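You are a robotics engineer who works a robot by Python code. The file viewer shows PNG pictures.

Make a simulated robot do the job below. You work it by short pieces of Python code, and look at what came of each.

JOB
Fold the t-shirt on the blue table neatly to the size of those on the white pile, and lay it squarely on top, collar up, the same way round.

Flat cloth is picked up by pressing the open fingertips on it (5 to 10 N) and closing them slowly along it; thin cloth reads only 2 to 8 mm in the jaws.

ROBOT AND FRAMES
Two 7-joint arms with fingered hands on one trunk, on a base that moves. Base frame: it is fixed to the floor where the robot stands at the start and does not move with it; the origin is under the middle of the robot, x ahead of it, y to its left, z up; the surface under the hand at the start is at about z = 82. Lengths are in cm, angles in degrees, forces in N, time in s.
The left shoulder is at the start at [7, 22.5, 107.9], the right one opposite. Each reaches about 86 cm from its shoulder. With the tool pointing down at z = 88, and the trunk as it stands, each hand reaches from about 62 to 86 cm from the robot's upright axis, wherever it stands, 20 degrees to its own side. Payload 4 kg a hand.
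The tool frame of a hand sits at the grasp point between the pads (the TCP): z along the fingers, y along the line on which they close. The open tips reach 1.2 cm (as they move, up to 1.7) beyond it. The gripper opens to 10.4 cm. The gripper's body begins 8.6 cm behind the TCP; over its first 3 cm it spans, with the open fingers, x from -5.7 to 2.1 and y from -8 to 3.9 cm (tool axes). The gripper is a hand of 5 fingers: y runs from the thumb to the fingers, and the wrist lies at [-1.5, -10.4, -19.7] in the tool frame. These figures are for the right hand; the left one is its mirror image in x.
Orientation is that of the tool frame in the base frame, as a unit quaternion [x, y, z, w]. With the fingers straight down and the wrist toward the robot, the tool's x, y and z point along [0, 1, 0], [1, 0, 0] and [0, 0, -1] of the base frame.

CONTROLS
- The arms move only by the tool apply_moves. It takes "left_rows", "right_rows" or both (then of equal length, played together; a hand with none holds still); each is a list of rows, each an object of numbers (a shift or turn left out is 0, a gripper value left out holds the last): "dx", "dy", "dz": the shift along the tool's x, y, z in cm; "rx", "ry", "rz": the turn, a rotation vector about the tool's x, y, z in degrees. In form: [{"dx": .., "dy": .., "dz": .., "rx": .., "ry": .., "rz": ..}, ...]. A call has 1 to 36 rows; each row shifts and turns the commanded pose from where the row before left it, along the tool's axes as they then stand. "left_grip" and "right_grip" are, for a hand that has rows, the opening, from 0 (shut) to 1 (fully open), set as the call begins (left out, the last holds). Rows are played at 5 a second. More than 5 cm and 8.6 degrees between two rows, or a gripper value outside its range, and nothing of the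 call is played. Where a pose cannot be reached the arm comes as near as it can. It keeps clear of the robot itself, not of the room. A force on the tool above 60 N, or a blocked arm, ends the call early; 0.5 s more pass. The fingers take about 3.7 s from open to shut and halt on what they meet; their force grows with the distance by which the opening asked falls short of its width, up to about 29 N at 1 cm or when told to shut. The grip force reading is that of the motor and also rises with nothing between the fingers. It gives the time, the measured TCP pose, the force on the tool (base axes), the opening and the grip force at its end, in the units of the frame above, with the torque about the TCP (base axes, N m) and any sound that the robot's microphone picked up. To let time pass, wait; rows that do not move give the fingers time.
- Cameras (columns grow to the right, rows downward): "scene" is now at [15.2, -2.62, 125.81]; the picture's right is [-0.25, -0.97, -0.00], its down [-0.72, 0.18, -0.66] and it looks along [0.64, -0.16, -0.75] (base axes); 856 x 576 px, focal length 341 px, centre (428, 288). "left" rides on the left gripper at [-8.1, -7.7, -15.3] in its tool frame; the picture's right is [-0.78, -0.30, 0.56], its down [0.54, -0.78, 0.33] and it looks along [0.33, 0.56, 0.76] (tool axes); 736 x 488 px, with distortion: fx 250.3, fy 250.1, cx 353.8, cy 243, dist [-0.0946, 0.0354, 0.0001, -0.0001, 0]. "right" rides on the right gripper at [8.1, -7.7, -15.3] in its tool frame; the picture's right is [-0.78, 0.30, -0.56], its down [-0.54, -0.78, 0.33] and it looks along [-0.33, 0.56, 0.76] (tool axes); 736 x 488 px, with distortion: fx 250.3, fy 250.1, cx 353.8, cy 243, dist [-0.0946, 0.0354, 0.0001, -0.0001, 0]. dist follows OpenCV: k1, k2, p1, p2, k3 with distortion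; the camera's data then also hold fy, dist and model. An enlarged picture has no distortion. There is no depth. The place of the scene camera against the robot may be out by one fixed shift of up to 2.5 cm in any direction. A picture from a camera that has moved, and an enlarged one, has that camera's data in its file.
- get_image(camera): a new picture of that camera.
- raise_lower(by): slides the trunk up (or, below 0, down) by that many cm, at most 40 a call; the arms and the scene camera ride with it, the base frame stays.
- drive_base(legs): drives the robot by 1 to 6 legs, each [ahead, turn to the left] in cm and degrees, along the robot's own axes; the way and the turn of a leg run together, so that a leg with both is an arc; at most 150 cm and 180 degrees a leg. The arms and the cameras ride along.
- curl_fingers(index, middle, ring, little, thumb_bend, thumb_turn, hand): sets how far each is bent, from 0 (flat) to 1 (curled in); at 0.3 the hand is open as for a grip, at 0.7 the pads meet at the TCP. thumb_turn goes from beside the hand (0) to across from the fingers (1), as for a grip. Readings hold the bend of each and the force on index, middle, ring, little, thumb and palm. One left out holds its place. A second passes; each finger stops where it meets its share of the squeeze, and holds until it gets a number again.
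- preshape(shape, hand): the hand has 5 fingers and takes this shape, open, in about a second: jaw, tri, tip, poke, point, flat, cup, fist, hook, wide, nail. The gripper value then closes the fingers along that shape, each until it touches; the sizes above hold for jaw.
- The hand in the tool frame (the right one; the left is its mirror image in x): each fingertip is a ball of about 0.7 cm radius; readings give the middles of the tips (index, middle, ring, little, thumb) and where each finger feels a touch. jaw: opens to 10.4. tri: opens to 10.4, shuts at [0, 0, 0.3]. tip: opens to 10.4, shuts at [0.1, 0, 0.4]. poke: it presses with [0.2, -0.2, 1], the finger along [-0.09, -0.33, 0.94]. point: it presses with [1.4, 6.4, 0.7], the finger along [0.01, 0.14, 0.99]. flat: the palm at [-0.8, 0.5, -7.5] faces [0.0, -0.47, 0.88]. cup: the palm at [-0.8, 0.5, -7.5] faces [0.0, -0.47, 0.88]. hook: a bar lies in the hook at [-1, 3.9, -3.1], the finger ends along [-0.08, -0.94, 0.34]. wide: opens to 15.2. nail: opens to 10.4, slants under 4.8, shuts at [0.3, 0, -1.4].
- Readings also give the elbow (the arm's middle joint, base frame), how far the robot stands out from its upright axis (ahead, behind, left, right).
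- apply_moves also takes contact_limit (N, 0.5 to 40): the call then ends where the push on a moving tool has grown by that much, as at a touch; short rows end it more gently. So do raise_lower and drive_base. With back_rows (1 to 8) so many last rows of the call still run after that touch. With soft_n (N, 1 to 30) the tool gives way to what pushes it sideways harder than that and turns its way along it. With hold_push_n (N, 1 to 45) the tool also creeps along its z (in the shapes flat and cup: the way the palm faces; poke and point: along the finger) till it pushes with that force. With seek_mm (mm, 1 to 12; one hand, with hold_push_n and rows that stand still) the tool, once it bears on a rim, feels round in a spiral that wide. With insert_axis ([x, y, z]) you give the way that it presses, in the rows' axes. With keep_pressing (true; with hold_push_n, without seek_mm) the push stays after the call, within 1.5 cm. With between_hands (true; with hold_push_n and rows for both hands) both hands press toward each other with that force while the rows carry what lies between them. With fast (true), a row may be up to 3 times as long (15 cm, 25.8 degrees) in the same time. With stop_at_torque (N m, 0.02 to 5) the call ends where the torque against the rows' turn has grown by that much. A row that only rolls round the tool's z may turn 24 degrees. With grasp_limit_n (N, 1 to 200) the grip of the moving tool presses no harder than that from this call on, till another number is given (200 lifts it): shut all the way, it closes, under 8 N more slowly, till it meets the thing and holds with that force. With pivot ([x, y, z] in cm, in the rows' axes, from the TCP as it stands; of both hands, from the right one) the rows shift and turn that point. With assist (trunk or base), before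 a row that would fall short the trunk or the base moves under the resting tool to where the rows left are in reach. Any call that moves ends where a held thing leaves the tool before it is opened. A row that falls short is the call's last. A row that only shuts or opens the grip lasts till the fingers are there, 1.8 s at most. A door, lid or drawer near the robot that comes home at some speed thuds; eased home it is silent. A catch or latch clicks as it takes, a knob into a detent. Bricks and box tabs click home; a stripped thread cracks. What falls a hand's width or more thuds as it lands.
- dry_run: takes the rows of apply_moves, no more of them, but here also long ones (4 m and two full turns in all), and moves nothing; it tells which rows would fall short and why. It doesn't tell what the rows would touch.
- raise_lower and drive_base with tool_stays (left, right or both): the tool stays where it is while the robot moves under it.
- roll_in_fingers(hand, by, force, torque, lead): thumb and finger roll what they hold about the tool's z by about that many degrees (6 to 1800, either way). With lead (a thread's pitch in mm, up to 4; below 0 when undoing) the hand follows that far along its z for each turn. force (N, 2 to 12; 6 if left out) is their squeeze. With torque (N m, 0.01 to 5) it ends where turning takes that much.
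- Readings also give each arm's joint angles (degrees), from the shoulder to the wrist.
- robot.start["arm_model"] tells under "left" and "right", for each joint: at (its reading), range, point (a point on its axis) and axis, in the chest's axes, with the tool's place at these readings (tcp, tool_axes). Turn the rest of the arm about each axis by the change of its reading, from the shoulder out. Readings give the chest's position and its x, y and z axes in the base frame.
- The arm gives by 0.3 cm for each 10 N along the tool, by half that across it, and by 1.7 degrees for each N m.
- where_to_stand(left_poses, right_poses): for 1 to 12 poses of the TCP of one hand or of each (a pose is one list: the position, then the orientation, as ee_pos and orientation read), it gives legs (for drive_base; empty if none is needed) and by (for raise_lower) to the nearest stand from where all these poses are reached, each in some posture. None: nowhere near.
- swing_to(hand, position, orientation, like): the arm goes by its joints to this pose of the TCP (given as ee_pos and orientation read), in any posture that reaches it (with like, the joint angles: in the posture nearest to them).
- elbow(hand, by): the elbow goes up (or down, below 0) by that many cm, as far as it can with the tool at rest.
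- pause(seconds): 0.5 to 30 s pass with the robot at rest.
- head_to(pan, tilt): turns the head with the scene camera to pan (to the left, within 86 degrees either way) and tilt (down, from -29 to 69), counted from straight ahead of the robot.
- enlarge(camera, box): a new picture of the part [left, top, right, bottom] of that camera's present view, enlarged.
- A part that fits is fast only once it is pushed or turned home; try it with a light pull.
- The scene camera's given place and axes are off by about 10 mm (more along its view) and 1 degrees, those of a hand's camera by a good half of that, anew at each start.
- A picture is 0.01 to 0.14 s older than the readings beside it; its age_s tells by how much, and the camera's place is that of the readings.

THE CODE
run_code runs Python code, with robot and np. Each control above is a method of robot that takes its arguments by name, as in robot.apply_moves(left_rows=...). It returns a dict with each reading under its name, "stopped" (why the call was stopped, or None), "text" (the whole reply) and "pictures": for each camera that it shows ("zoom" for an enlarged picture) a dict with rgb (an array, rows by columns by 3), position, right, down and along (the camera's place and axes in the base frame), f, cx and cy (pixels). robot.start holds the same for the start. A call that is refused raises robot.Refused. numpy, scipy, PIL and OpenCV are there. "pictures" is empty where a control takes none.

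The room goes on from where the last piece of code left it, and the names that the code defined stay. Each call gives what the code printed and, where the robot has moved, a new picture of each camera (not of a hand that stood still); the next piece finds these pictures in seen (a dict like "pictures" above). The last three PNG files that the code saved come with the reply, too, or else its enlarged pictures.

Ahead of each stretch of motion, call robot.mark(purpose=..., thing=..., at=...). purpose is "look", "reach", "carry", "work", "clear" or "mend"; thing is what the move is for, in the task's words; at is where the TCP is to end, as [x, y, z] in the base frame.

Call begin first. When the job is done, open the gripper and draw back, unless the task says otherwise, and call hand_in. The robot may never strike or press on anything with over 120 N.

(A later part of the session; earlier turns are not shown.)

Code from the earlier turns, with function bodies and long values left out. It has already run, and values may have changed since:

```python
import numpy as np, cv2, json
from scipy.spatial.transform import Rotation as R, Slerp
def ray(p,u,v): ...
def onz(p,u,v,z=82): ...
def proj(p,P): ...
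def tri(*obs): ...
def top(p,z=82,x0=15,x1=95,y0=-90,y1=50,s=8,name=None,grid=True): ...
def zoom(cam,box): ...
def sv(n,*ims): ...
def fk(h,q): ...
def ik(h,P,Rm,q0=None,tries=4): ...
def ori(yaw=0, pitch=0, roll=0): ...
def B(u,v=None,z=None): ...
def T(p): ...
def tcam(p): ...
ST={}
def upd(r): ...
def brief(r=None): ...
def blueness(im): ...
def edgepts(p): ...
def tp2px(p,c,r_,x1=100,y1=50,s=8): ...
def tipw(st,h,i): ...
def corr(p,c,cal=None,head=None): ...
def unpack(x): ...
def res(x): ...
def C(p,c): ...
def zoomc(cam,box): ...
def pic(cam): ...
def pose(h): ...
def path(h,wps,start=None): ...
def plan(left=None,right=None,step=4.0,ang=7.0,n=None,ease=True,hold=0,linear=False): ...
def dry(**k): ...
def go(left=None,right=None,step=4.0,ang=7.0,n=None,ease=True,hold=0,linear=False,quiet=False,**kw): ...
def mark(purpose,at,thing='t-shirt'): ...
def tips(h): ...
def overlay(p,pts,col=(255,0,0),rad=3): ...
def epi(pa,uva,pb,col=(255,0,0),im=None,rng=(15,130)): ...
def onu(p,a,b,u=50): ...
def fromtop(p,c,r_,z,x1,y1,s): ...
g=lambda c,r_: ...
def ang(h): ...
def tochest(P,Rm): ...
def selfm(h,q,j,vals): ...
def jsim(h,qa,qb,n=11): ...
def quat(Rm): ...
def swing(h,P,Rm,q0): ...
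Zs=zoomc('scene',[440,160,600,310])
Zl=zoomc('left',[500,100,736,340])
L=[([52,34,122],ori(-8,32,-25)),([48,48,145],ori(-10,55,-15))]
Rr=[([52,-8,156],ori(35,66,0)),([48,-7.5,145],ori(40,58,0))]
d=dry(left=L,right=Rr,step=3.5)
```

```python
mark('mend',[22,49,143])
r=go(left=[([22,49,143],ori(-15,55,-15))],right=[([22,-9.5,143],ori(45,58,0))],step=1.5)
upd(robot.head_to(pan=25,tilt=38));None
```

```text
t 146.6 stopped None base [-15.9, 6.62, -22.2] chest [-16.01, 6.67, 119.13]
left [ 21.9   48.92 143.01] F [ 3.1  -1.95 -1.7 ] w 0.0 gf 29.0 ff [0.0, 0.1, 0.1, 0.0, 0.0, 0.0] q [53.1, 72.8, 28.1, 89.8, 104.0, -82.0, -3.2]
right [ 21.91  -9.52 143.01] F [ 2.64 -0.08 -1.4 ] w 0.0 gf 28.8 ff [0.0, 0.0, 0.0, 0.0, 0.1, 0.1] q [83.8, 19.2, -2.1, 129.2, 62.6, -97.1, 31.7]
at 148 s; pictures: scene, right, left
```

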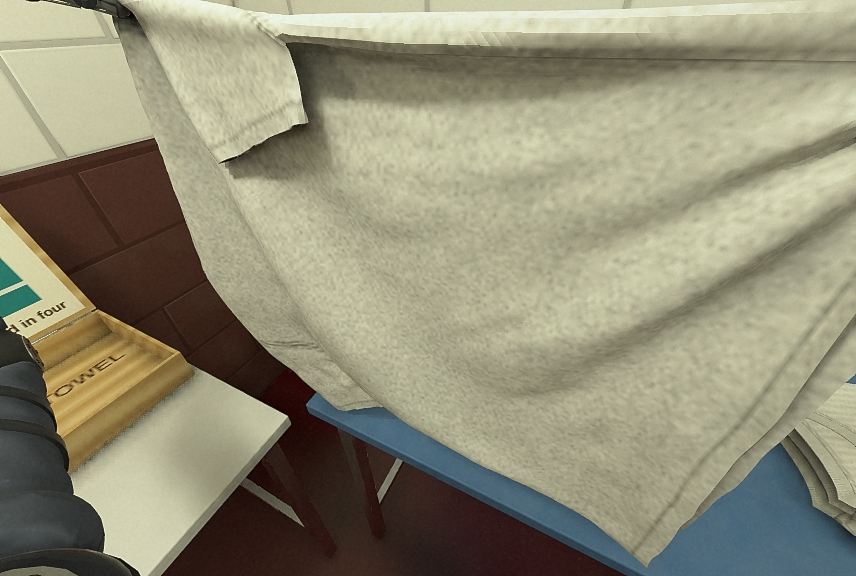

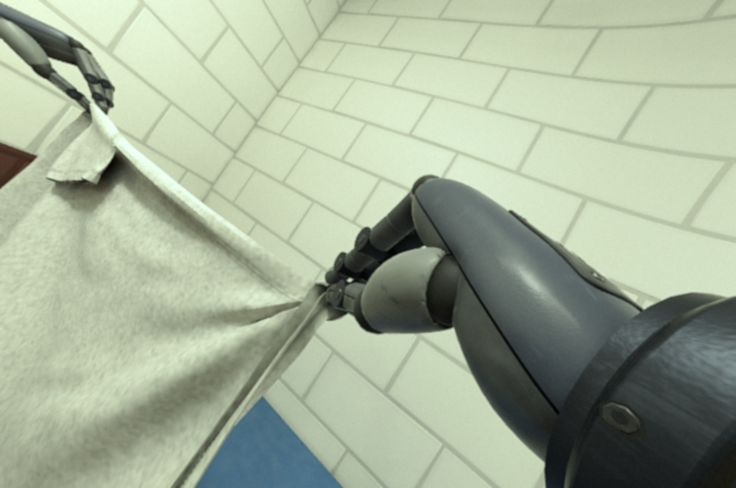

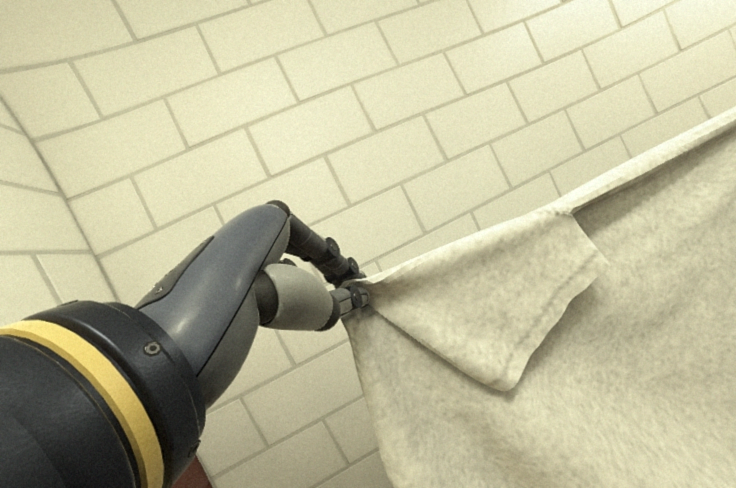

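```python
mark('mend',[44,48.5,100])
r=upd(robot.drive_base(legs=[[-9,0]]));brief(r)
L=[([14,48.5,128],ori(-18,42,-15)),([22,48.5,116],ori(-15,30,-15)),([40,48.5,101],ori(-10,22,-15))];Rr=[([14,-9.8,127],ori(52,40,0)),([22,-9.8,114],ori(46,30,0)),([38,-9.8,99],ori(38,28,0))]
d=dry(left=L,right=Rr,step=2.5)
if d['text'].startswith('every'):
    r=go(left=L,right=Rr,step=2.5);print(T(ST['left_elbow']))
```

```text
t 150.4 stopped None base [-24.24, 10.06, -22.2] chest [-24.42, 10.12, 119.14]
left [ 12.71  48.96 143.1 ] F [ 2.65 -2.68 -2.3 ] w 0.0 gf 28.9 ff [0.1, 0.0, 0.0, 0.0, 0.0, 0.0] q [53.3, 73.0, 27.7, 89.5, 104.2, -82.1, -3.6]
right [ 12.77  -9.56 143.12] F [ 1.52  1.29 -3.  ] w 0.0 gf 29.0 ff [0.0, 0.0, 0.1, 0.0, 0.0, 0.0] q [83.9, 19.2, -2.1, 129.2, 62.7, -97.1, 31.7]
24 rows: every row is in reach
left fingertips at the last pose, as now bent (base frame): [[56.1, 28.0, 100.9], [56.6, 29.2, 100.4], [57.5, 31.2, 100.2], [58.2, 32.7, 101.1], [55.2, 29.1, 100.3]]
right fingertips at the last pose, as now bent (base frame): [[31.9, -23.0, 98.7], [32.0, -24.9, 98.5], [32.1, -26.5, 98.8], [32.1, -28.1, 100.1], [31.0, -24.0, 98.4]]
t 156.1 stopped None base [-24.23, 10.06, -22.2] chest [-24.19, 10.01, 119.19]
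left [ 40.26  48.4  100.82] F [-0.15 -2.23 -0.9 ] w 0.0 gf 29.6 ff [0.0, 0.0, 0.1, 0.1, 0.0, 0.1] q [45.2, 39.9, 8.5, 61.8, 67.0, -73.0, -31.3]
right [38.27 -9.83 98.85] F [ 0.83  1.11 -1.  ] w 0.0 gf 28.8 ff [0.0, 0.0, 0.1, 0.1, 0.1, 0.0] q [35.0, 19.4, -18.0, 99.8, 45.3, -62.0, -11.4]
[ -0.47  43.95 102.9 ]
at 156 s; pictures: scene, right, left
```

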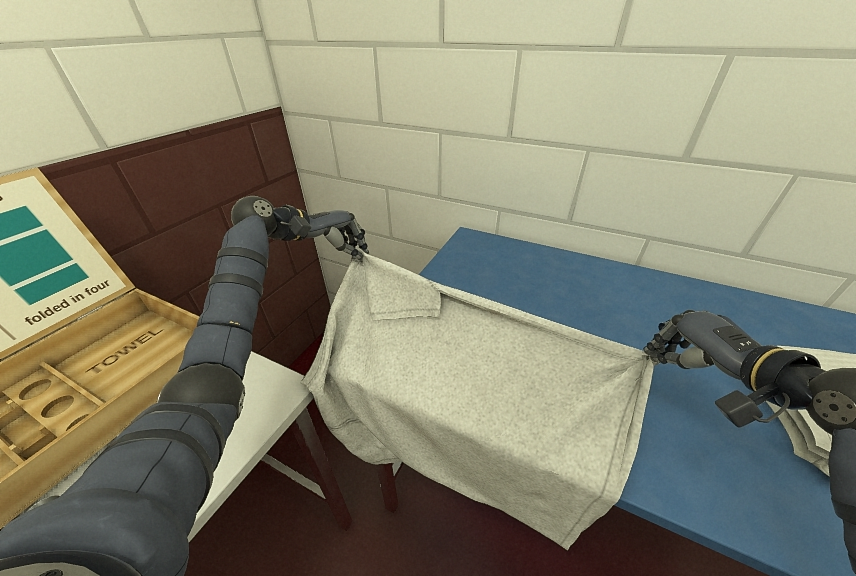

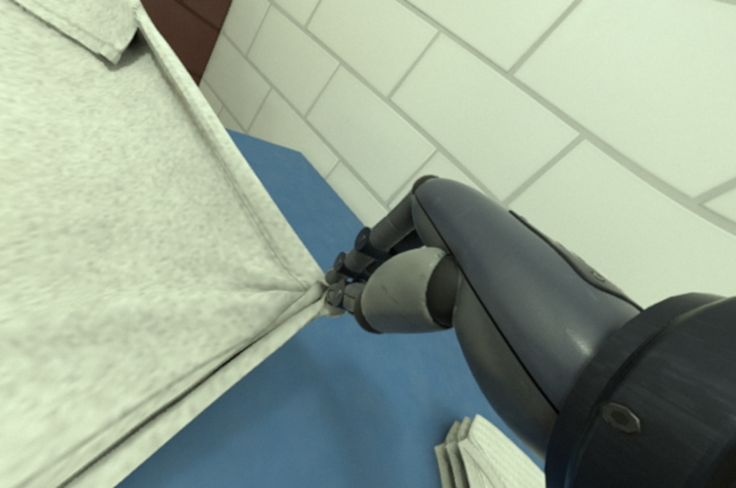

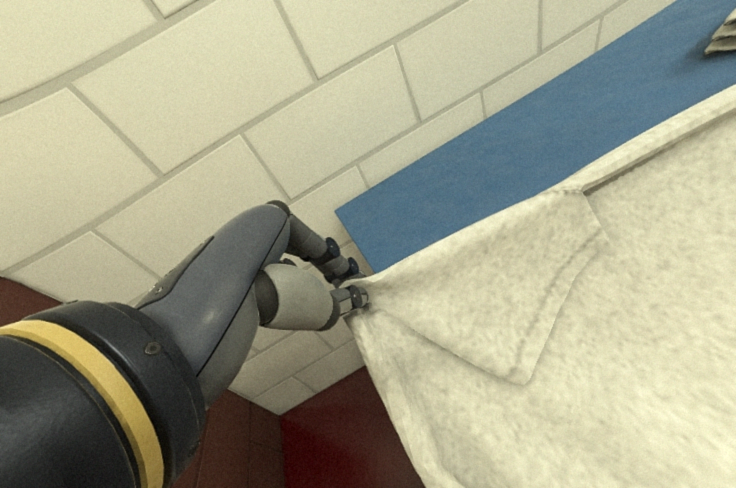

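```python
mark('mend',[74,48,86])
r=upd(robot.drive_base(legs=[[29,0]]));brief(r)
upd(robot.head_to(pan=15,tilt=50))
sv('a.png',zoomc('scene',[130,190,400,500]),zoomc('left',[280,230,560,488]))
```

```text
t 159.1 stopped None base [2.49, -0.82, -22.5] chest [2.53, -0.98, 119.19]
left [ 69.4   48.26 100.88] F [ 3.13 -1.51 -0.7 ] w 0.0 gf 28.9 ff [0.0, 0.1, 0.0, 0.0, 0.1, 0.1] q [45.1, 39.9, 8.6, 62.0, 67.1, -72.9, -31.2]
right [67.06 -9.98 98.97] F [ 2.24  1.38 -1.6 ] w 0.0 gf 29.1 ff [0.1, 0.0, 0.0, 0.0, 0.0, 0.1] q [34.9, 19.4, -18.0, 100.0, 45.2, -62.1, -11.3]
at 160 s; pictures: scene, right, left, a.png
```

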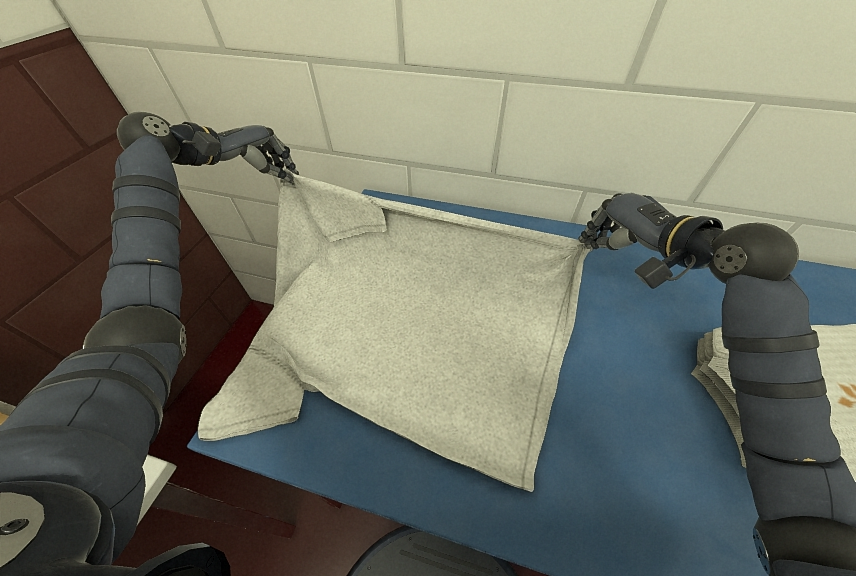

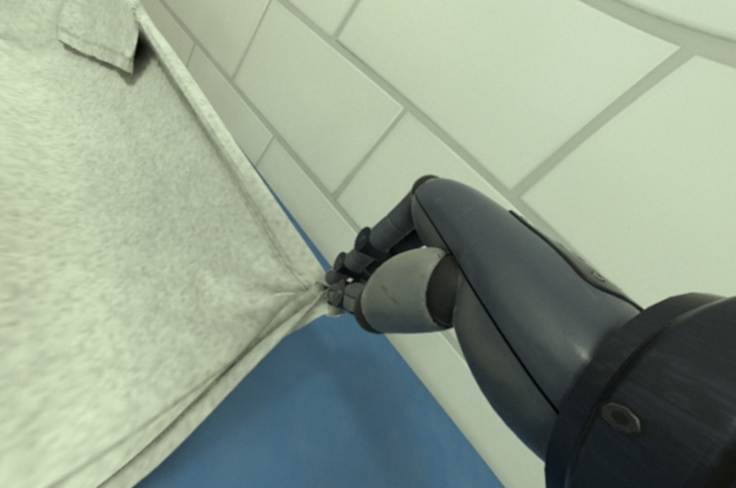

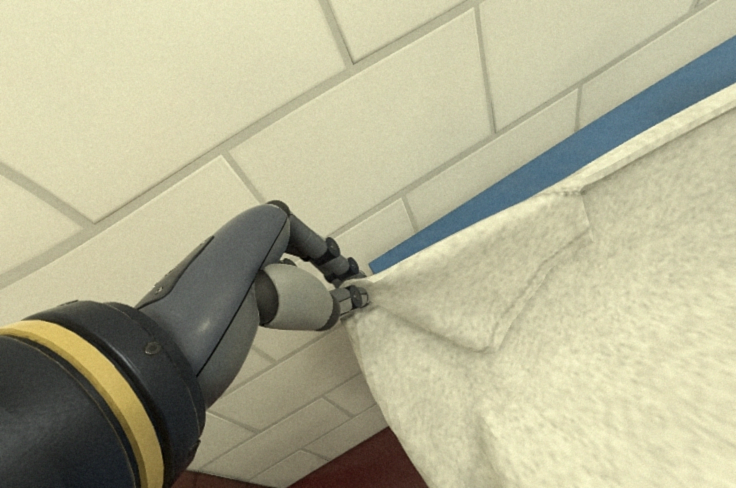

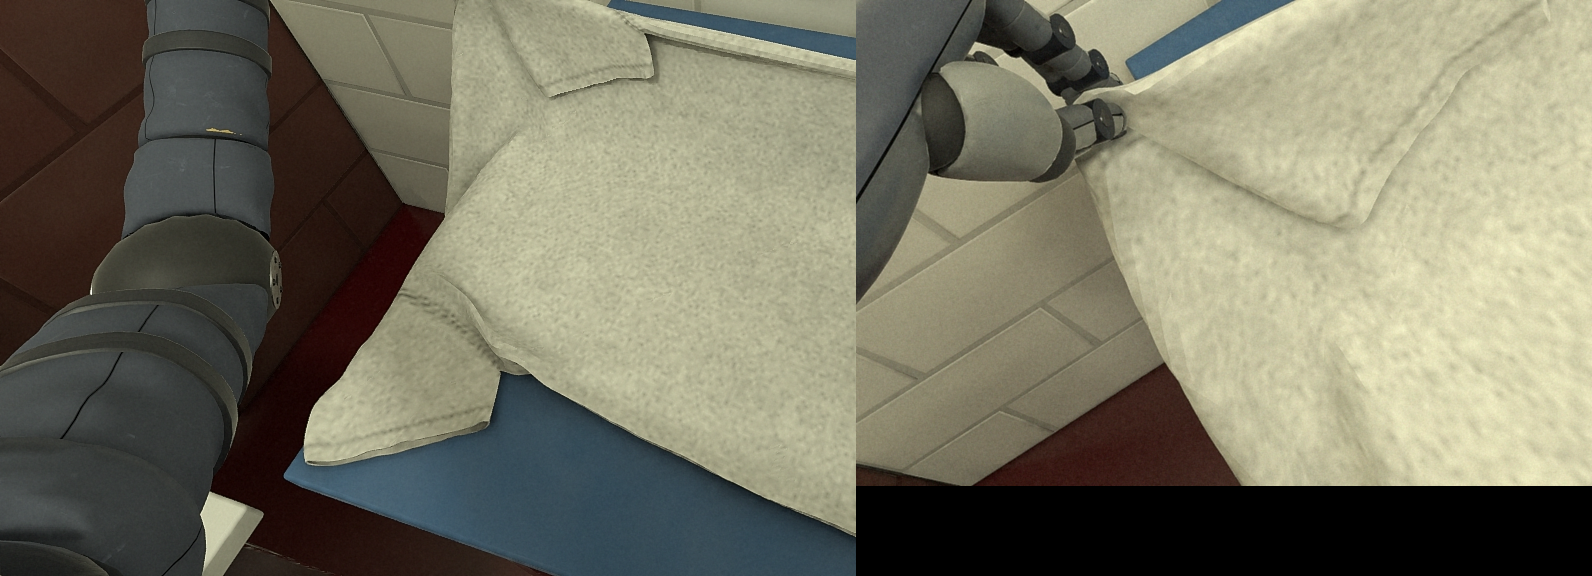

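```python
L=[([74,48.3,92],ori(-10,22,-15)),([77,48.3,85],ori(-10,22,-15))];Rr=[([71,-10,91],ori(36,28,0)),([73,-10,85],ori(34,26,0))]
d=dry(left=L,right=Rr,step=2)
if d['text'].startswith('every'):
    r=go(left=L,right=Rr,step=2)
    sv('a.png',zoomc('scene',[130,190,400,500]),zoomc('left',[280,230,560,488]))
```

```text
11 rows: left hand would fall short: row 9, 10, 11 (row 9: the arm is stretched; short by 1.3 cm and 0.0 degrees; the last pose is in reach with the trunk moved by -10.0 cm; with assist the robot looks for a place from which the rows are in reach)
left fingertips at the last pose, as now bent (base frame): [[89.9, 13.7, 85.0], [90.5, 14.8, 84.6], [91.4, 16.8, 84.4], [92.1, 18.4, 85.2], [89.1, 14.7, 84.5]]
right fingertips at the last pose, as now bent (base frame): [[63.9, -36.7, 84.8], [63.9, -38.5, 84.6], [63.9, -40.2, 84.9], [63.8, -41.7, 86.3], [63.1, -37.6, 84.5]]
at 160 s; pictures: scene
```

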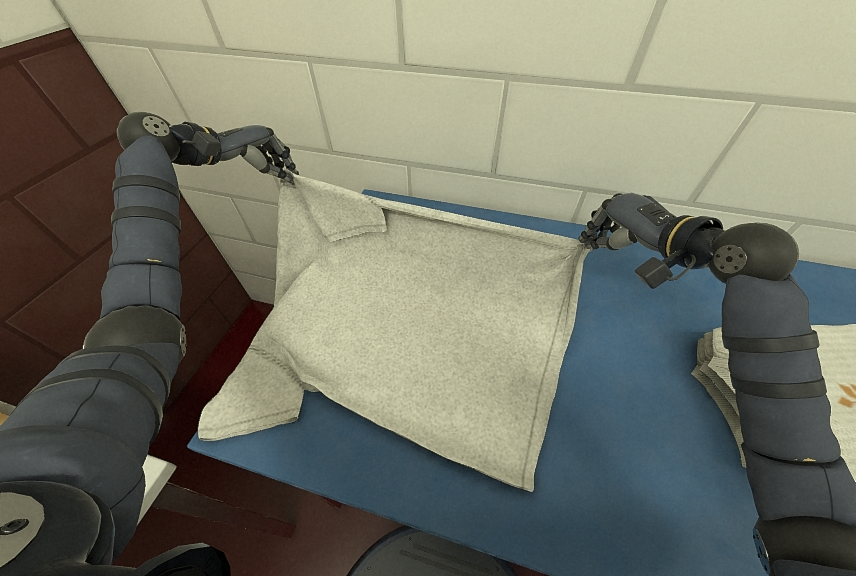

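```python
L=[([73.5,48.3,92],ori(-3,26,-8)),([76.5,48.3,85],ori(0,30,-3))]
d=dry(left=L,right=Rr,step=2)
if d['text'].startswith('every'):
    r=go(left=L,right=Rr,step=2)
    mark('clear',[64,50,100])
    r=upd(robot.apply_moves(left_rows=[{'dx':0}]*3,left_grip=0.45))
    r=go(left=[([74,51,91],None),([62,52,99],ori(-20,20,-25))],step=3)
    sv('a.png',zoomc('scene',[130,190,400,500]),zoomc('left',[280,200,600,488]))
```

```text
11 rows: every row is in reach
left fingertips at the last pose, as now bent (base frame): [[89.7, 14.0, 85.0], [90.0, 15.3, 84.8], [90.4, 17.4, 84.9], [90.4, 19.0, 86.0], [88.8, 14.8, 84.3]]
right fingertips at the last pose, as now bent (base frame): [[63.9, -36.7, 84.8], [63.9, -38.5, 84.6], [63.9, -40.2, 84.9], [63.8, -41.7, 86.3], [63.1, -37.6, 84.5]]
t 163.1 stopped None base [2.49, -0.82, -22.5] chest [2.59, -1.01, 119.19]
left [76.47 48.27 85.01] F [ 1.94 -2.55 -0.6 ] w 0.0 gf 29.5 ff [0.1, 0.0, 0.0, 0.1, 0.0, 0.1] q [38.5, 27.1, 7.9, 48.6, 59.1, -35.9, -45.6]
right [ 73.02 -10.04  85.07] F [ 0.44  0.51 -0.8 ] w 0.0 gf 29.2 ff [0.0, 0.0, 0.0, 0.0, 0.1, 0.1] q [33.7, 14.1, -21.7, 74.5, 47.0, -42.3, -25.4]
t 167.5 stopped None base [2.49, -0.82, -22.5] chest [2.59, -0.99, 119.19]
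left [61.92 51.94 99.03] F [ 1.78 -0.12 -0.7 ] w 4.67 gf 0.0 ff [0.1, 0.0, 0.0, 0.1, 0.1, 0.0] q [45.7, 46.5, 11.9, 47.8, 81.5, -89.3, -45.3]
right [ 73.01 -10.01  85.06] F [ 0.62 -0.17 -0.6 ] w 0.0 gf 28.9 ff [0.1, 0.0, 0.0, 0.0, 0.1, 0.0] q [33.7, 14.1, -21.7, 74.5, 47.0, -42.3, -25.4]
at 168 s; pictures: scene, right, left, a.png
```

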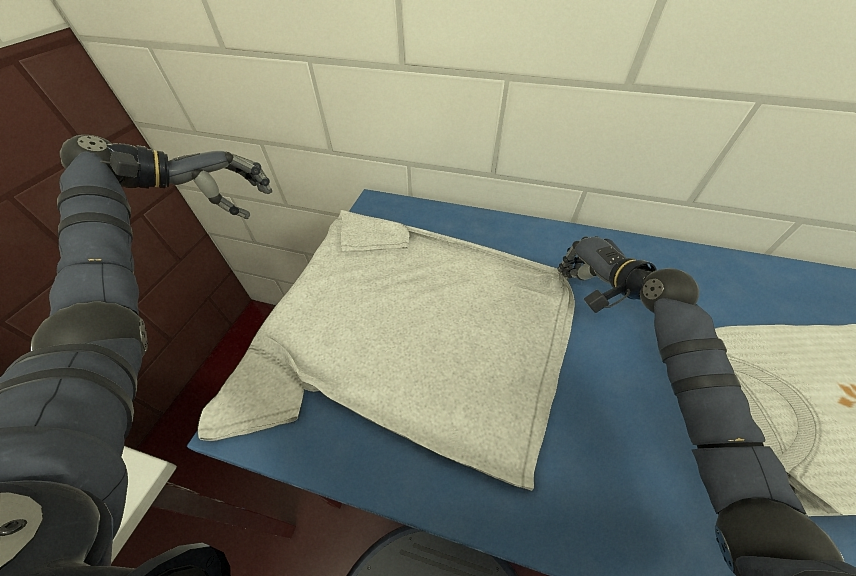

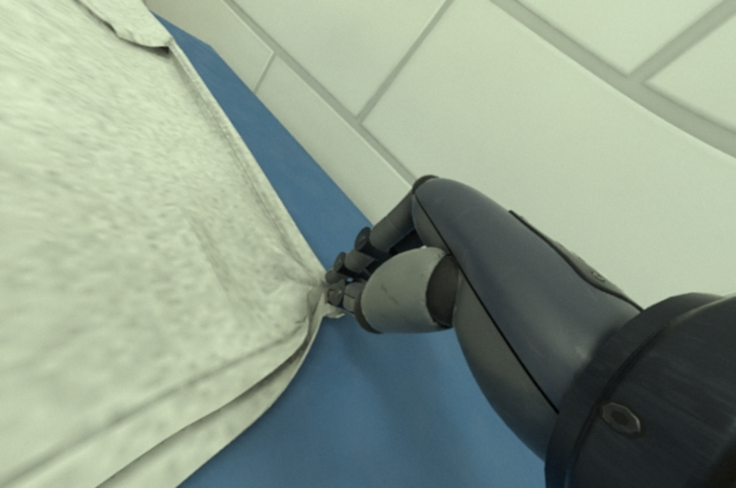

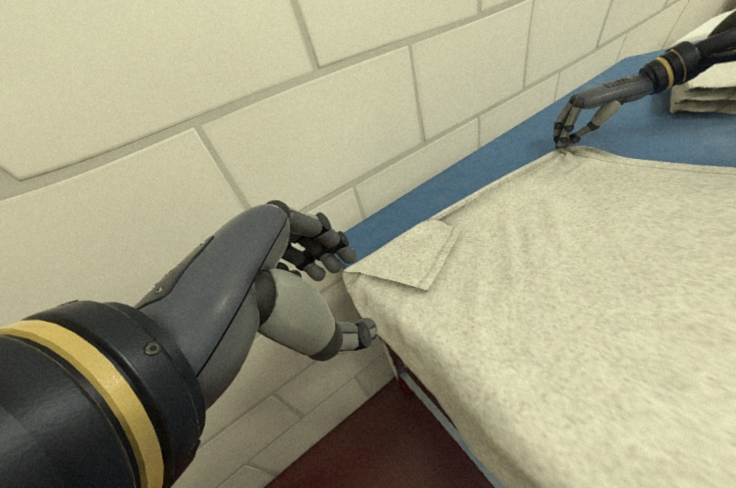

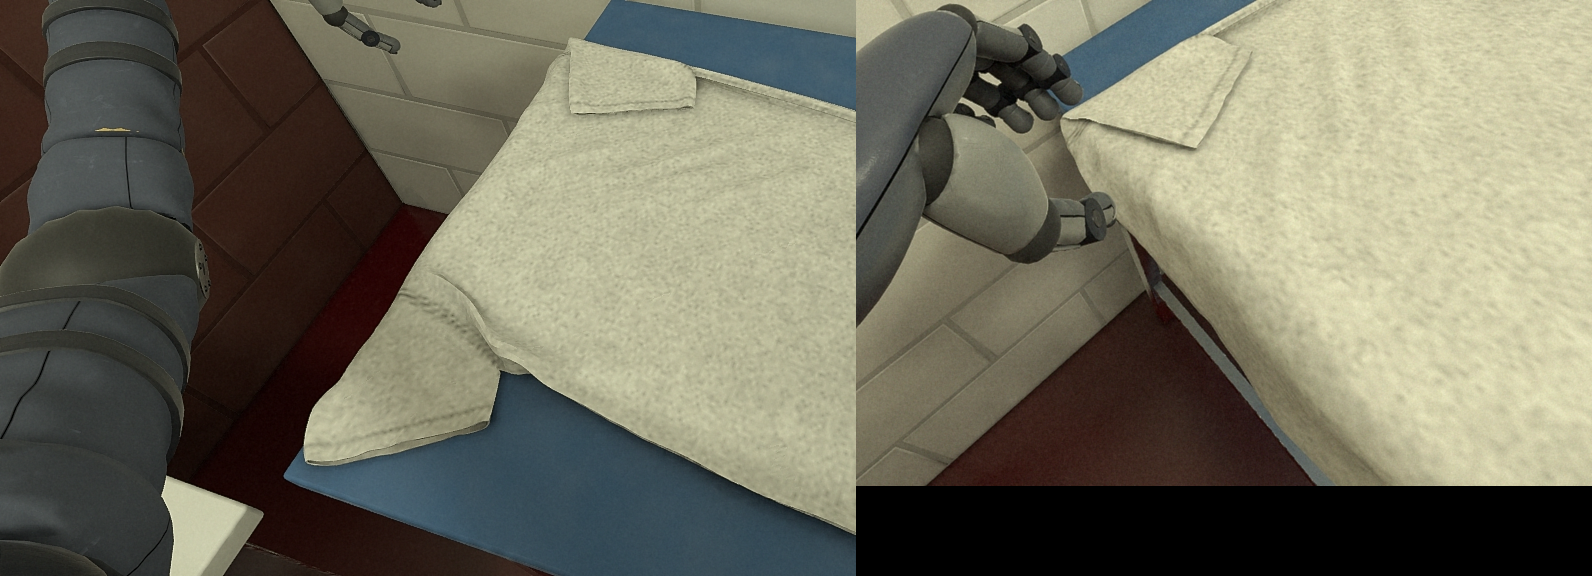

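```python
L=[([60,57,86],ori(-20,25,-50))]
d=dry(left=L,step=3)
if d['text'].startswith('every'):
    mark('look',[60,57,86])
    r=go(left=L,step=3);print(T(ST['left_elbow']))
    Zl=zoomc('left',[300,200,660,488]);sv('a.png',Zl);print(Zl['position'])
```

```text
7 rows: left hand would fall short: row 3, 4, 5, 6, 7 (row 3: the arm is stretched; short by 1.4 cm and 3.0 degrees; no clear posture reaches the last pose from here; it does with the base 20.0 cm ahead and 0.0 to the left and the trunk moved by -30.0; with assist the robot looks for a place from which the rows are in reach)
left fingertips at the last pose, as now bent (base frame): [[78.8, 26.9, 87.4], [80.1, 27.3, 86.3], [81.3, 28.0, 85.4], [82.9, 29.2, 85.1], [75.2, 31.0, 84.5]]
at 168 s; pictures: scene
```

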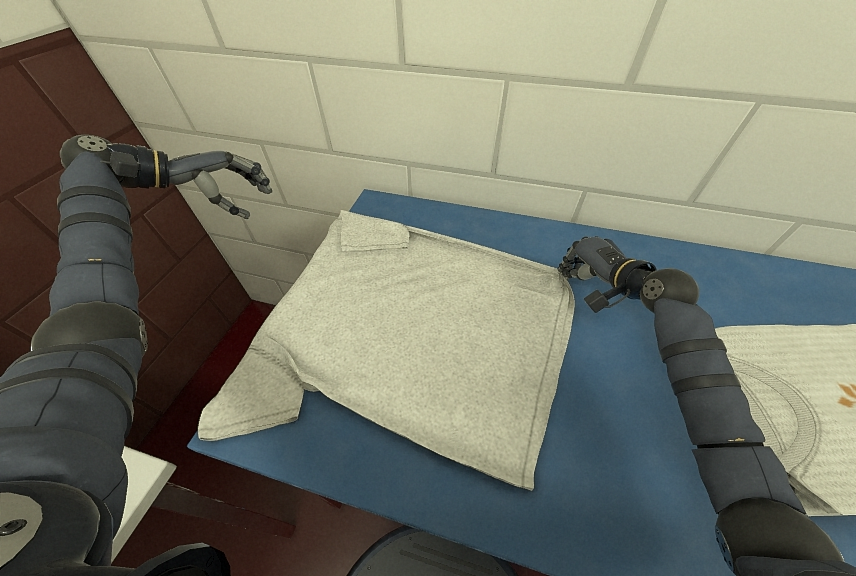

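```python
L=[([49,60,87],ori(-8,22,-28))]
P_,R_=tochest(*L[0]);e,q=ik('left',P_,R_,ST['left_joint angles'],tries=1);c=T(ST['chest position']);print(e,q,[p+c for p in fk('left',q)[2][3:]],L[0][0]+L[0][1]@[-8.1,-7.7,-15.3])
d=dry(left=L,step=3)
if d['text'].startswith('every'):
    mark('look',L[0][0])
    r=go(left=L,step=3);print(T(ST['left_elbow']))
    Zl=zoomc('left',[300,160,660,460]);sv('a.png',Zl);print(Zl['position'])
```

```text
0.00029804743343400257 [ 16.42  45.01  41.52  50.35  83.25 -89.45 -56.11] [array([17.53, 46.88, 98.13]), array([22.82, 55.43, 96.99]), array([35.02, 72.54, 98.6 ]), array([39.2 , 69.86, 96.25])] [ 35.51  61.93 100.17]
9 rows: every row is in reach
left fingertips at the last pose, as now bent (base frame): [[70.5, 34.3, 88.1], [71.6, 35.3, 87.4], [72.5, 36.6, 87.0], [73.6, 38.3, 87.4], [65.9, 37.7, 85.6]]
t 169.7 stopped None base [2.49, -0.82, -22.5] chest [2.58, -0.98, 119.19]
left [48.93 60.03 86.94] F [ 1.39  0.04 -1.  ] w 4.67 gf 0.0 ff [0.0, 0.0, 0.0, 0.1, 0.0, 0.1] q [13.8, 47.7, 36.4, 49.7, 90.3, -86.4, -56.4]
right [ 73.01 -10.01  85.07] F [ 0.51 -0.44 -0.9 ] w 0.0 gf 29.1 ff [0.1, 0.1, 0.0, 0.0, 0.0, 0.0] q [33.7, 14.1, -21.7, 74.5, 47.0, -42.3, -25.4]
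[16.23 47.83 98.9 ]
[ 35.1   61.86 100.66]
at 170 s; pictures: scene, left, a.png
```

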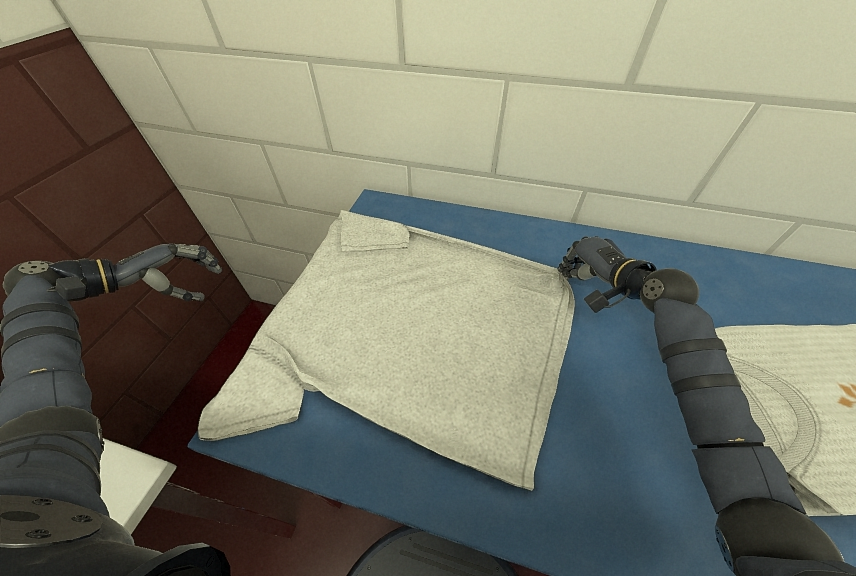

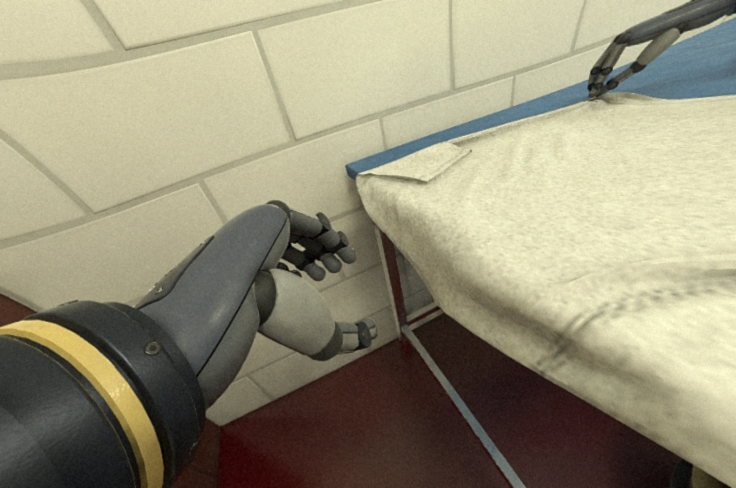

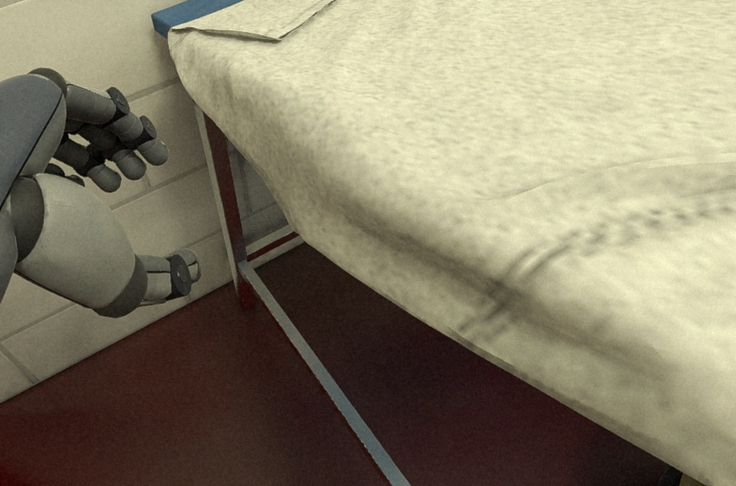

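```python
def onv(p,a,b,v):
    o,d=ray(p,a,b);return o+d*(v-o[1])/d[1]
for uv in [(170,35),(180,80),(200,108),(250,160),(300,238),(380,290),(460,340),(600,410)]:
    print(uv,onv(Zl,*uv,46.5),onv(Zl,*uv,45))
Z2=zoomc('left',[350,170,500,340]);Z3=zoomc('left',[410,270,600,420]);sv('a.png',Z2,Z3)
S4=pic('scene');top(S4,82.4,x0=15,x1=95,y0=-40,y1=55,s=10,name='b.png');None
```

```text
(170, 35) [83.62 46.5  81.78] [88.36 45.   79.93]
(180, 80) [83.93 46.5  74.55] [88.7 45.  72. ]
(200, 108) [77.91 46.5  72.51] [82.09 45.   69.77]
(250, 160) [65.19 46.5  71.71] [68.13 45.   68.89]
(300, 238) [56.63 46.5  67.06] [58.73 45.   63.78]
(380, 290) [47.05 46.5  71.18] [48.22 45.   68.3 ]
(460, 340) [41.44 46.5  73.79] [42.06 45.   71.17]
(600, 410) [36.06 46.5  77.51] [36.16 45.   75.25]
at 170 s; pictures: a.png, b.png
```

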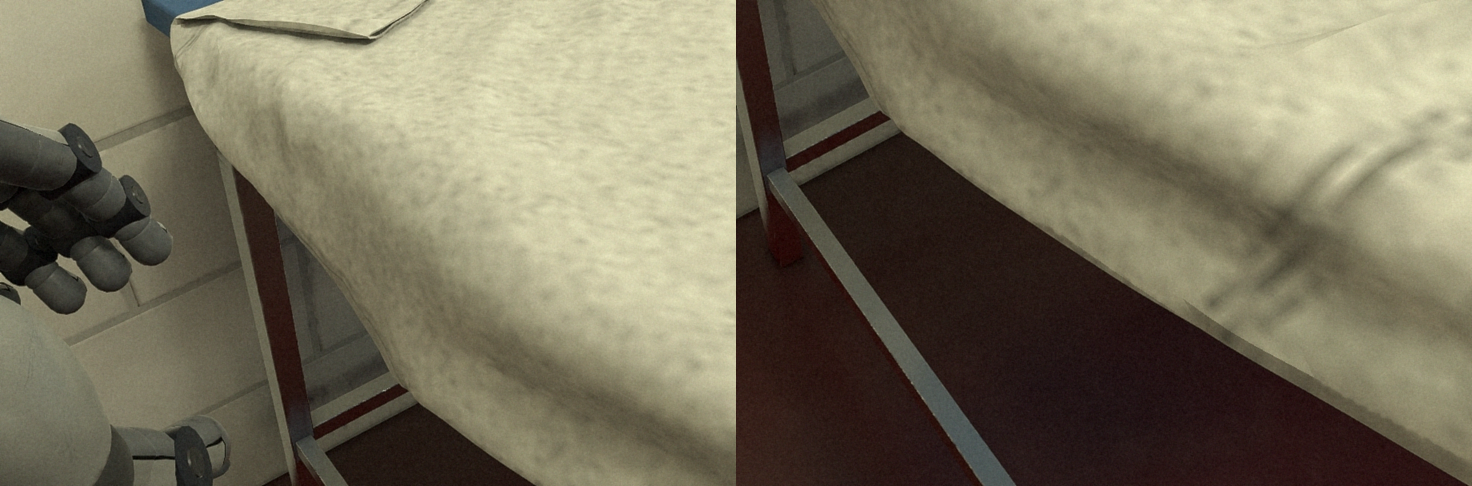

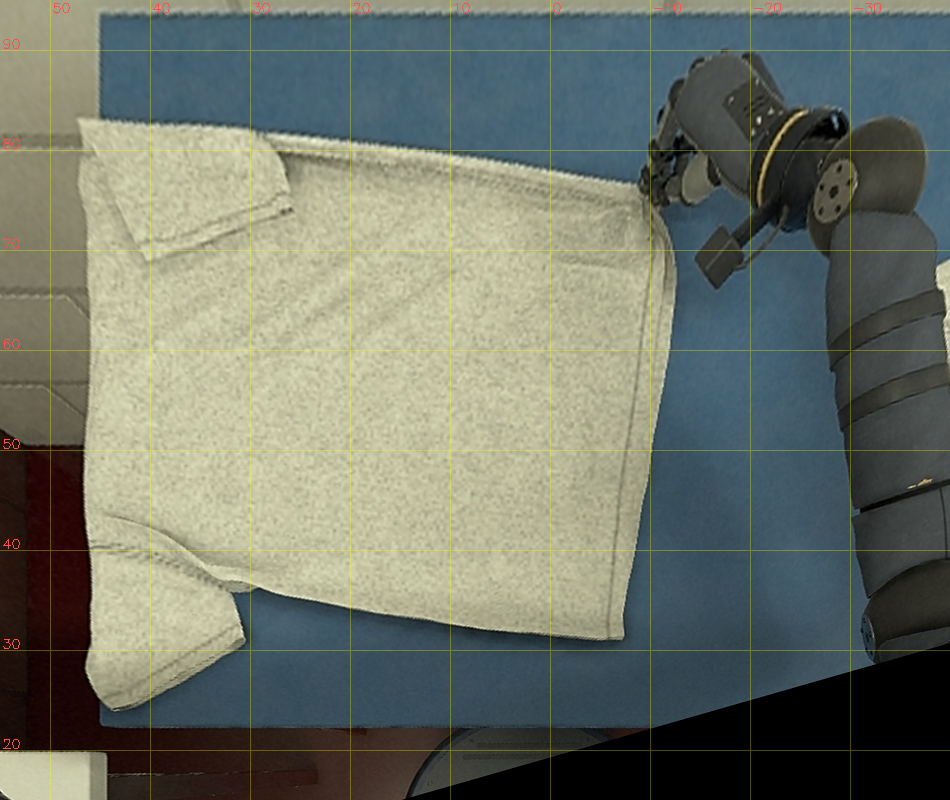

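```python
def chk(h,P,Rm,base,head=0,cz=119,q0=None):
    A=R.from_euler('z',head,degrees=True).as_matrix();c=np.array([base[0],base[1],cz])
    e,q=ik(h,A.T@(np.array(P,float)-c),A.T@Rm,q0 if q0 is not None else [30,30,-20,90,60,-50,0],tries=2)
    el=A@fk(h,q)[2][3]+c
    return e,q,el
for base,head,cz in [((2.7,0),0,119),((-4,0),0,119),((-4,0),0,123),((-8,0),10,121)]:
    print(base,head,cz)
    for h,P,Rm in [('left',[33.5,-5,83.3],ori(-45,0,8)),('left',[33.5,-21,85],ori(-55,10,0)),('right',[73,-10,85],ori(34,26)),('right',[72.5,-26,87],ori(25,26))]:
        e,q,el=chk(h,P,Rm,base,head,cz);print('  ',h,round(e,1),q.round(0),el.round(0))
def wts(left=None,right=None):
    k={}
    if left:k['left_poses']=[[float(x) for x in B(P)]+quat(Rm) for P,Rm in left]
    if right:k['right_poses']=[[float(x) for x in B(P)]+quat(Rm) for P,Rm in right]
    r=robot.where_to_stand(**k);print(r['text']);return r
wts([([33.5,-5,83.3],ori(-45,0,8)),([33.5,-21,85],ori(-55,10,0))],[([73,-10,85],ori(34,26)),([72.5,-26,87],ori(25,26))]);None
```

```text
(2.7, 0) 0 119
   left 0.0 [ 11.  11. -63. 130.  -4. -93.  18.] [17. 27. 87.]
   left 0.0 [ 26.  -2. -75. 111.   4. -77.  29.] [25. 19. 90.]
   right 0.0 [ 40.  23. -38.  74.  51. -34. -13.] [ 31. -34.  96.]
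   right 0.0 [ 35.  37. -29.  78.  61. -35. -17.] [ 27. -42.  98.]
(-4, 0) 0 119
   left 0.0 [ 29.  16. -67. 122.  11. -87.  28.] [19. 30. 91.]
   left 0.0 [ 40.   0. -76. 104.  16. -69.  33.] [24. 21. 94.]
   right 0.0 [ 51.  15. -40.  50.  67. -31. -33.] [ 29. -30. 100.]
   right 0.0 [ 48.  29. -33.  56.  72. -34. -33.] [ 26. -37. 100.]
(-4, 0) 0 123
   left 0.0 [ 20.  14. -62. 118.   4. -81.  20.] [15. 29. 93.]
   left 0.0 [ 32.   0. -73. 100.  11. -64.  27.] [21. 21. 95.]
   right 0.0 [ 49.  11. -34.  42.  72. -29. -46.] [ 29. -27. 103.]
   right 0.0 [ 46.  25. -29.  50.  75. -32. -44.] [ 26. -36. 103.]
(-8, 0) 10 121
   left 0.0 [ 32.   6. -67. 107.  15. -79.  17.] [12. 28. 93.]
   left 0.0 [ 42.  -9. -78.  88.  23. -59.  23.] [18. 20. 97.]
   right 0.0 [ 49.  22. -33.  45.  75. -29. -42.] [ 29. -28. 102.]
   right 0.0 [ 42.  33. -18.  51.  74. -35. -43.] [ 26. -35. 102.]
legs: []
by: -20.0
at 170 s; pictures: scene
```

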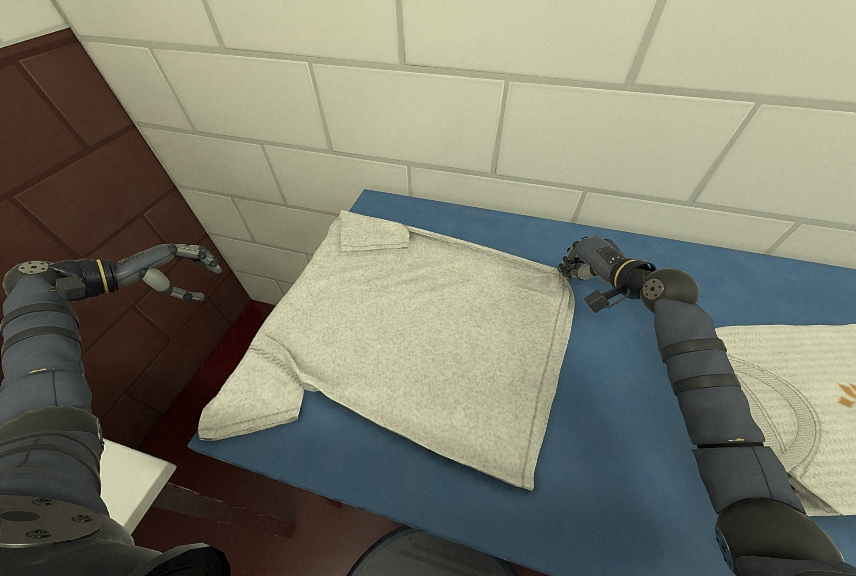

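```python
mark('reach',[33.8,-4.8,89])
r=upd(robot.raise_lower(by=4.5,tool_stays='right'));print(r['stopped'])
r=upd(robot.drive_base(legs=[[-6.5,0]],tool_stays='right'));brief(r)
L=[([42,52,99],ori(-15,18,-18)),([38,22,100],ori(-35,8,0)),([33.8,-4.8,89],ori(-45,0,8))]
d=dry(left=L,step=4.5)
if d['text'].startswith('every'):
    r=go(left=L,step=4.5,left_grip=0.55);print(T(ST['left_elbow']))
    Zl=zoomc('left',[280,200,520,420]);sv('a.png',overlay(Zl,np.c_[tips('left')[:,:2],np.full(5,82.2)]))
```

```text
None
t 172.7 stopped None base [-3.59, 1.73, -22.6] chest [-3.65, 1.61, 123.64]
left [42.3  60.02 91.53] F [ 0.81  0.13 -1.3 ] w 4.67 gf 0.0 ff [0.0, 0.1, 0.1, 0.0, 0.0, 0.0] q [14.0, 47.8, 36.2, 49.6, 90.2, -86.4, -56.3]
right [72.75 -9.99 85.13] F [0.49 0.64 0.2 ] w 0.0 gf 29.1 ff [0.1, 0.0, 0.1, 0.0, 0.1, 0.1] q [46.1, 7.4, -22.4, 43.1, 63.4, -32.4, -49.2]
18 rows: every row is in reach
left fingertips at the last pose, as now bent (base frame): [[30.0, -20.5, 88.4], [31.6, -20.0, 88.7], [33.0, -19.4, 89.3], [34.4, -19.1, 90.7], [28.2, -14.6, 88.6]]
t 177.0 stopped None base [-3.56, 1.72, -22.6] chest [-3.55, 1.49, 123.64]
left [33.82 -4.85 88.91] F [ 1.92 -0.17  0.1 ] w 5.55 gf 0.0 ff [0.0, 0.1, 0.0, 0.1, 0.1, 0.0] q [20.7, 10.1, -57.5, 122.8, 6.3, -90.9, 16.4]
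right [ 72.86 -10.03  85.07] F [ 0.62  0.59 -0.6 ] w 0.0 gf 28.7 ff [0.0, 0.0, 0.1, 0.0, 0.1, 0.0] q [46.1, 7.4, -22.5, 43.2, 63.3, -32.4, -49.1]
[15.65 26.76 93.4 ]
at 177 s; pictures: scene, left, a.png
```

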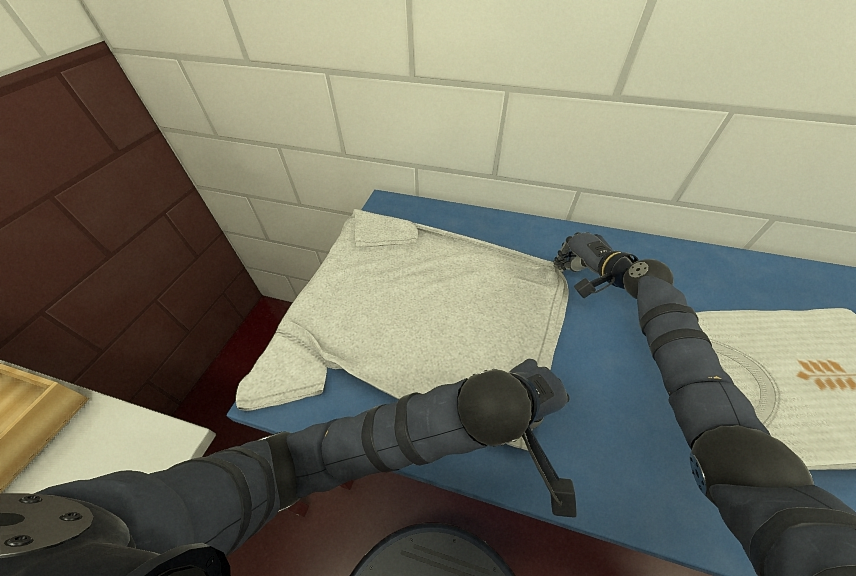

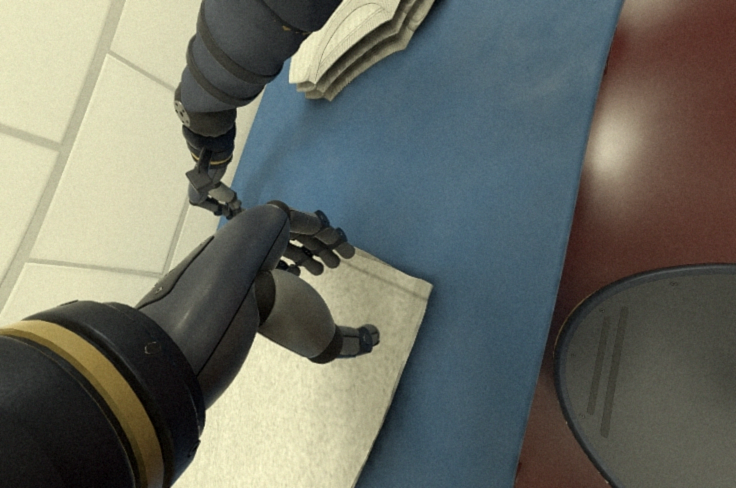

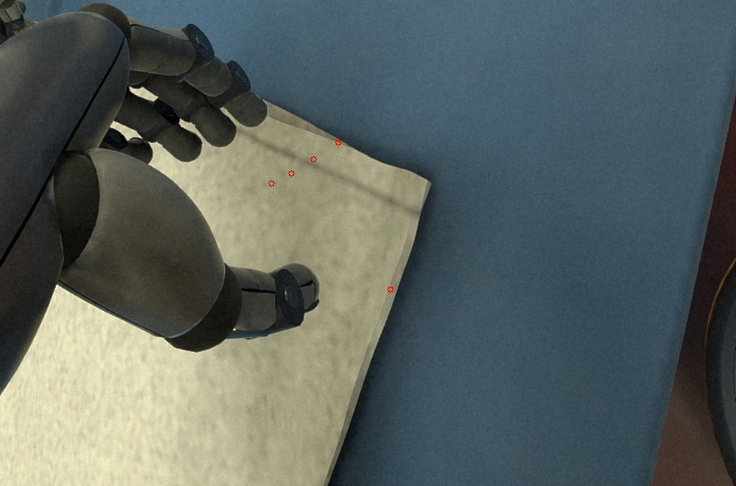

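```python
def pinch(h,P,Rm,push=6,z=83.7,step=1.5):
    r=go(**{h:[([P[0],P[1],z],Rm)]},step=step,quiet=True)
    if r['stopped']: print('STOP',r['stopped'])
    r=upd(robot.apply_moves(**{h+'_rows':[{'dx':0}]*3},hold_push_n=push));print('pressed',pose(h)[0],ST[h+'_force'],r['stopped'])
    r=upd(robot.apply_moves(**{h+'_rows':[{'dx':0}]*3,h+'_grip':0.0},hold_push_n=push));brief(r);print(r[h+'_fingertips'])
mark('reach',[33.3,-5.3,83.3])
pinch('left',[33.3,-5.3],ori(-45,0,8))
sv('a.png',zoomc('left',[280,200,520,420]))
```

```text
pressed [33.45 -5.23 83.28] [2.2, -1.5, 5.0] None
t 183.0 stopped None base [-3.56, 1.72, -22.6] chest [-3.54, 1.57, 123.64]
left [33.48 -5.22 83.37] F [1.7  0.61 7.5 ] w 0.0 gf 29.2 ff [0.5, 0.0, 0.0, 0.0, 0.0, 0.0] q [16.4, 12.2, -59.9, 116.8, 2.3, -80.6, 17.2]
right [72.85 -9.98 85.09] F [0.62 0.59 0.  ] w 0.0 gf 28.5 ff [0.1, 0.1, 0.1, 0.0, 0.1, 0.0] q [46.1, 7.4, -22.5, 43.2, 63.3, -32.4, -49.1]
[[-0.59, 0.52, 0.51], [0.89, 0.34, 0.47], [2.69, -0.01, 0.0], [4.32, 0.23, -1.31], [0.02, -0.93, 0.31]]
at 183 s; pictures: scene, left, a.png
```

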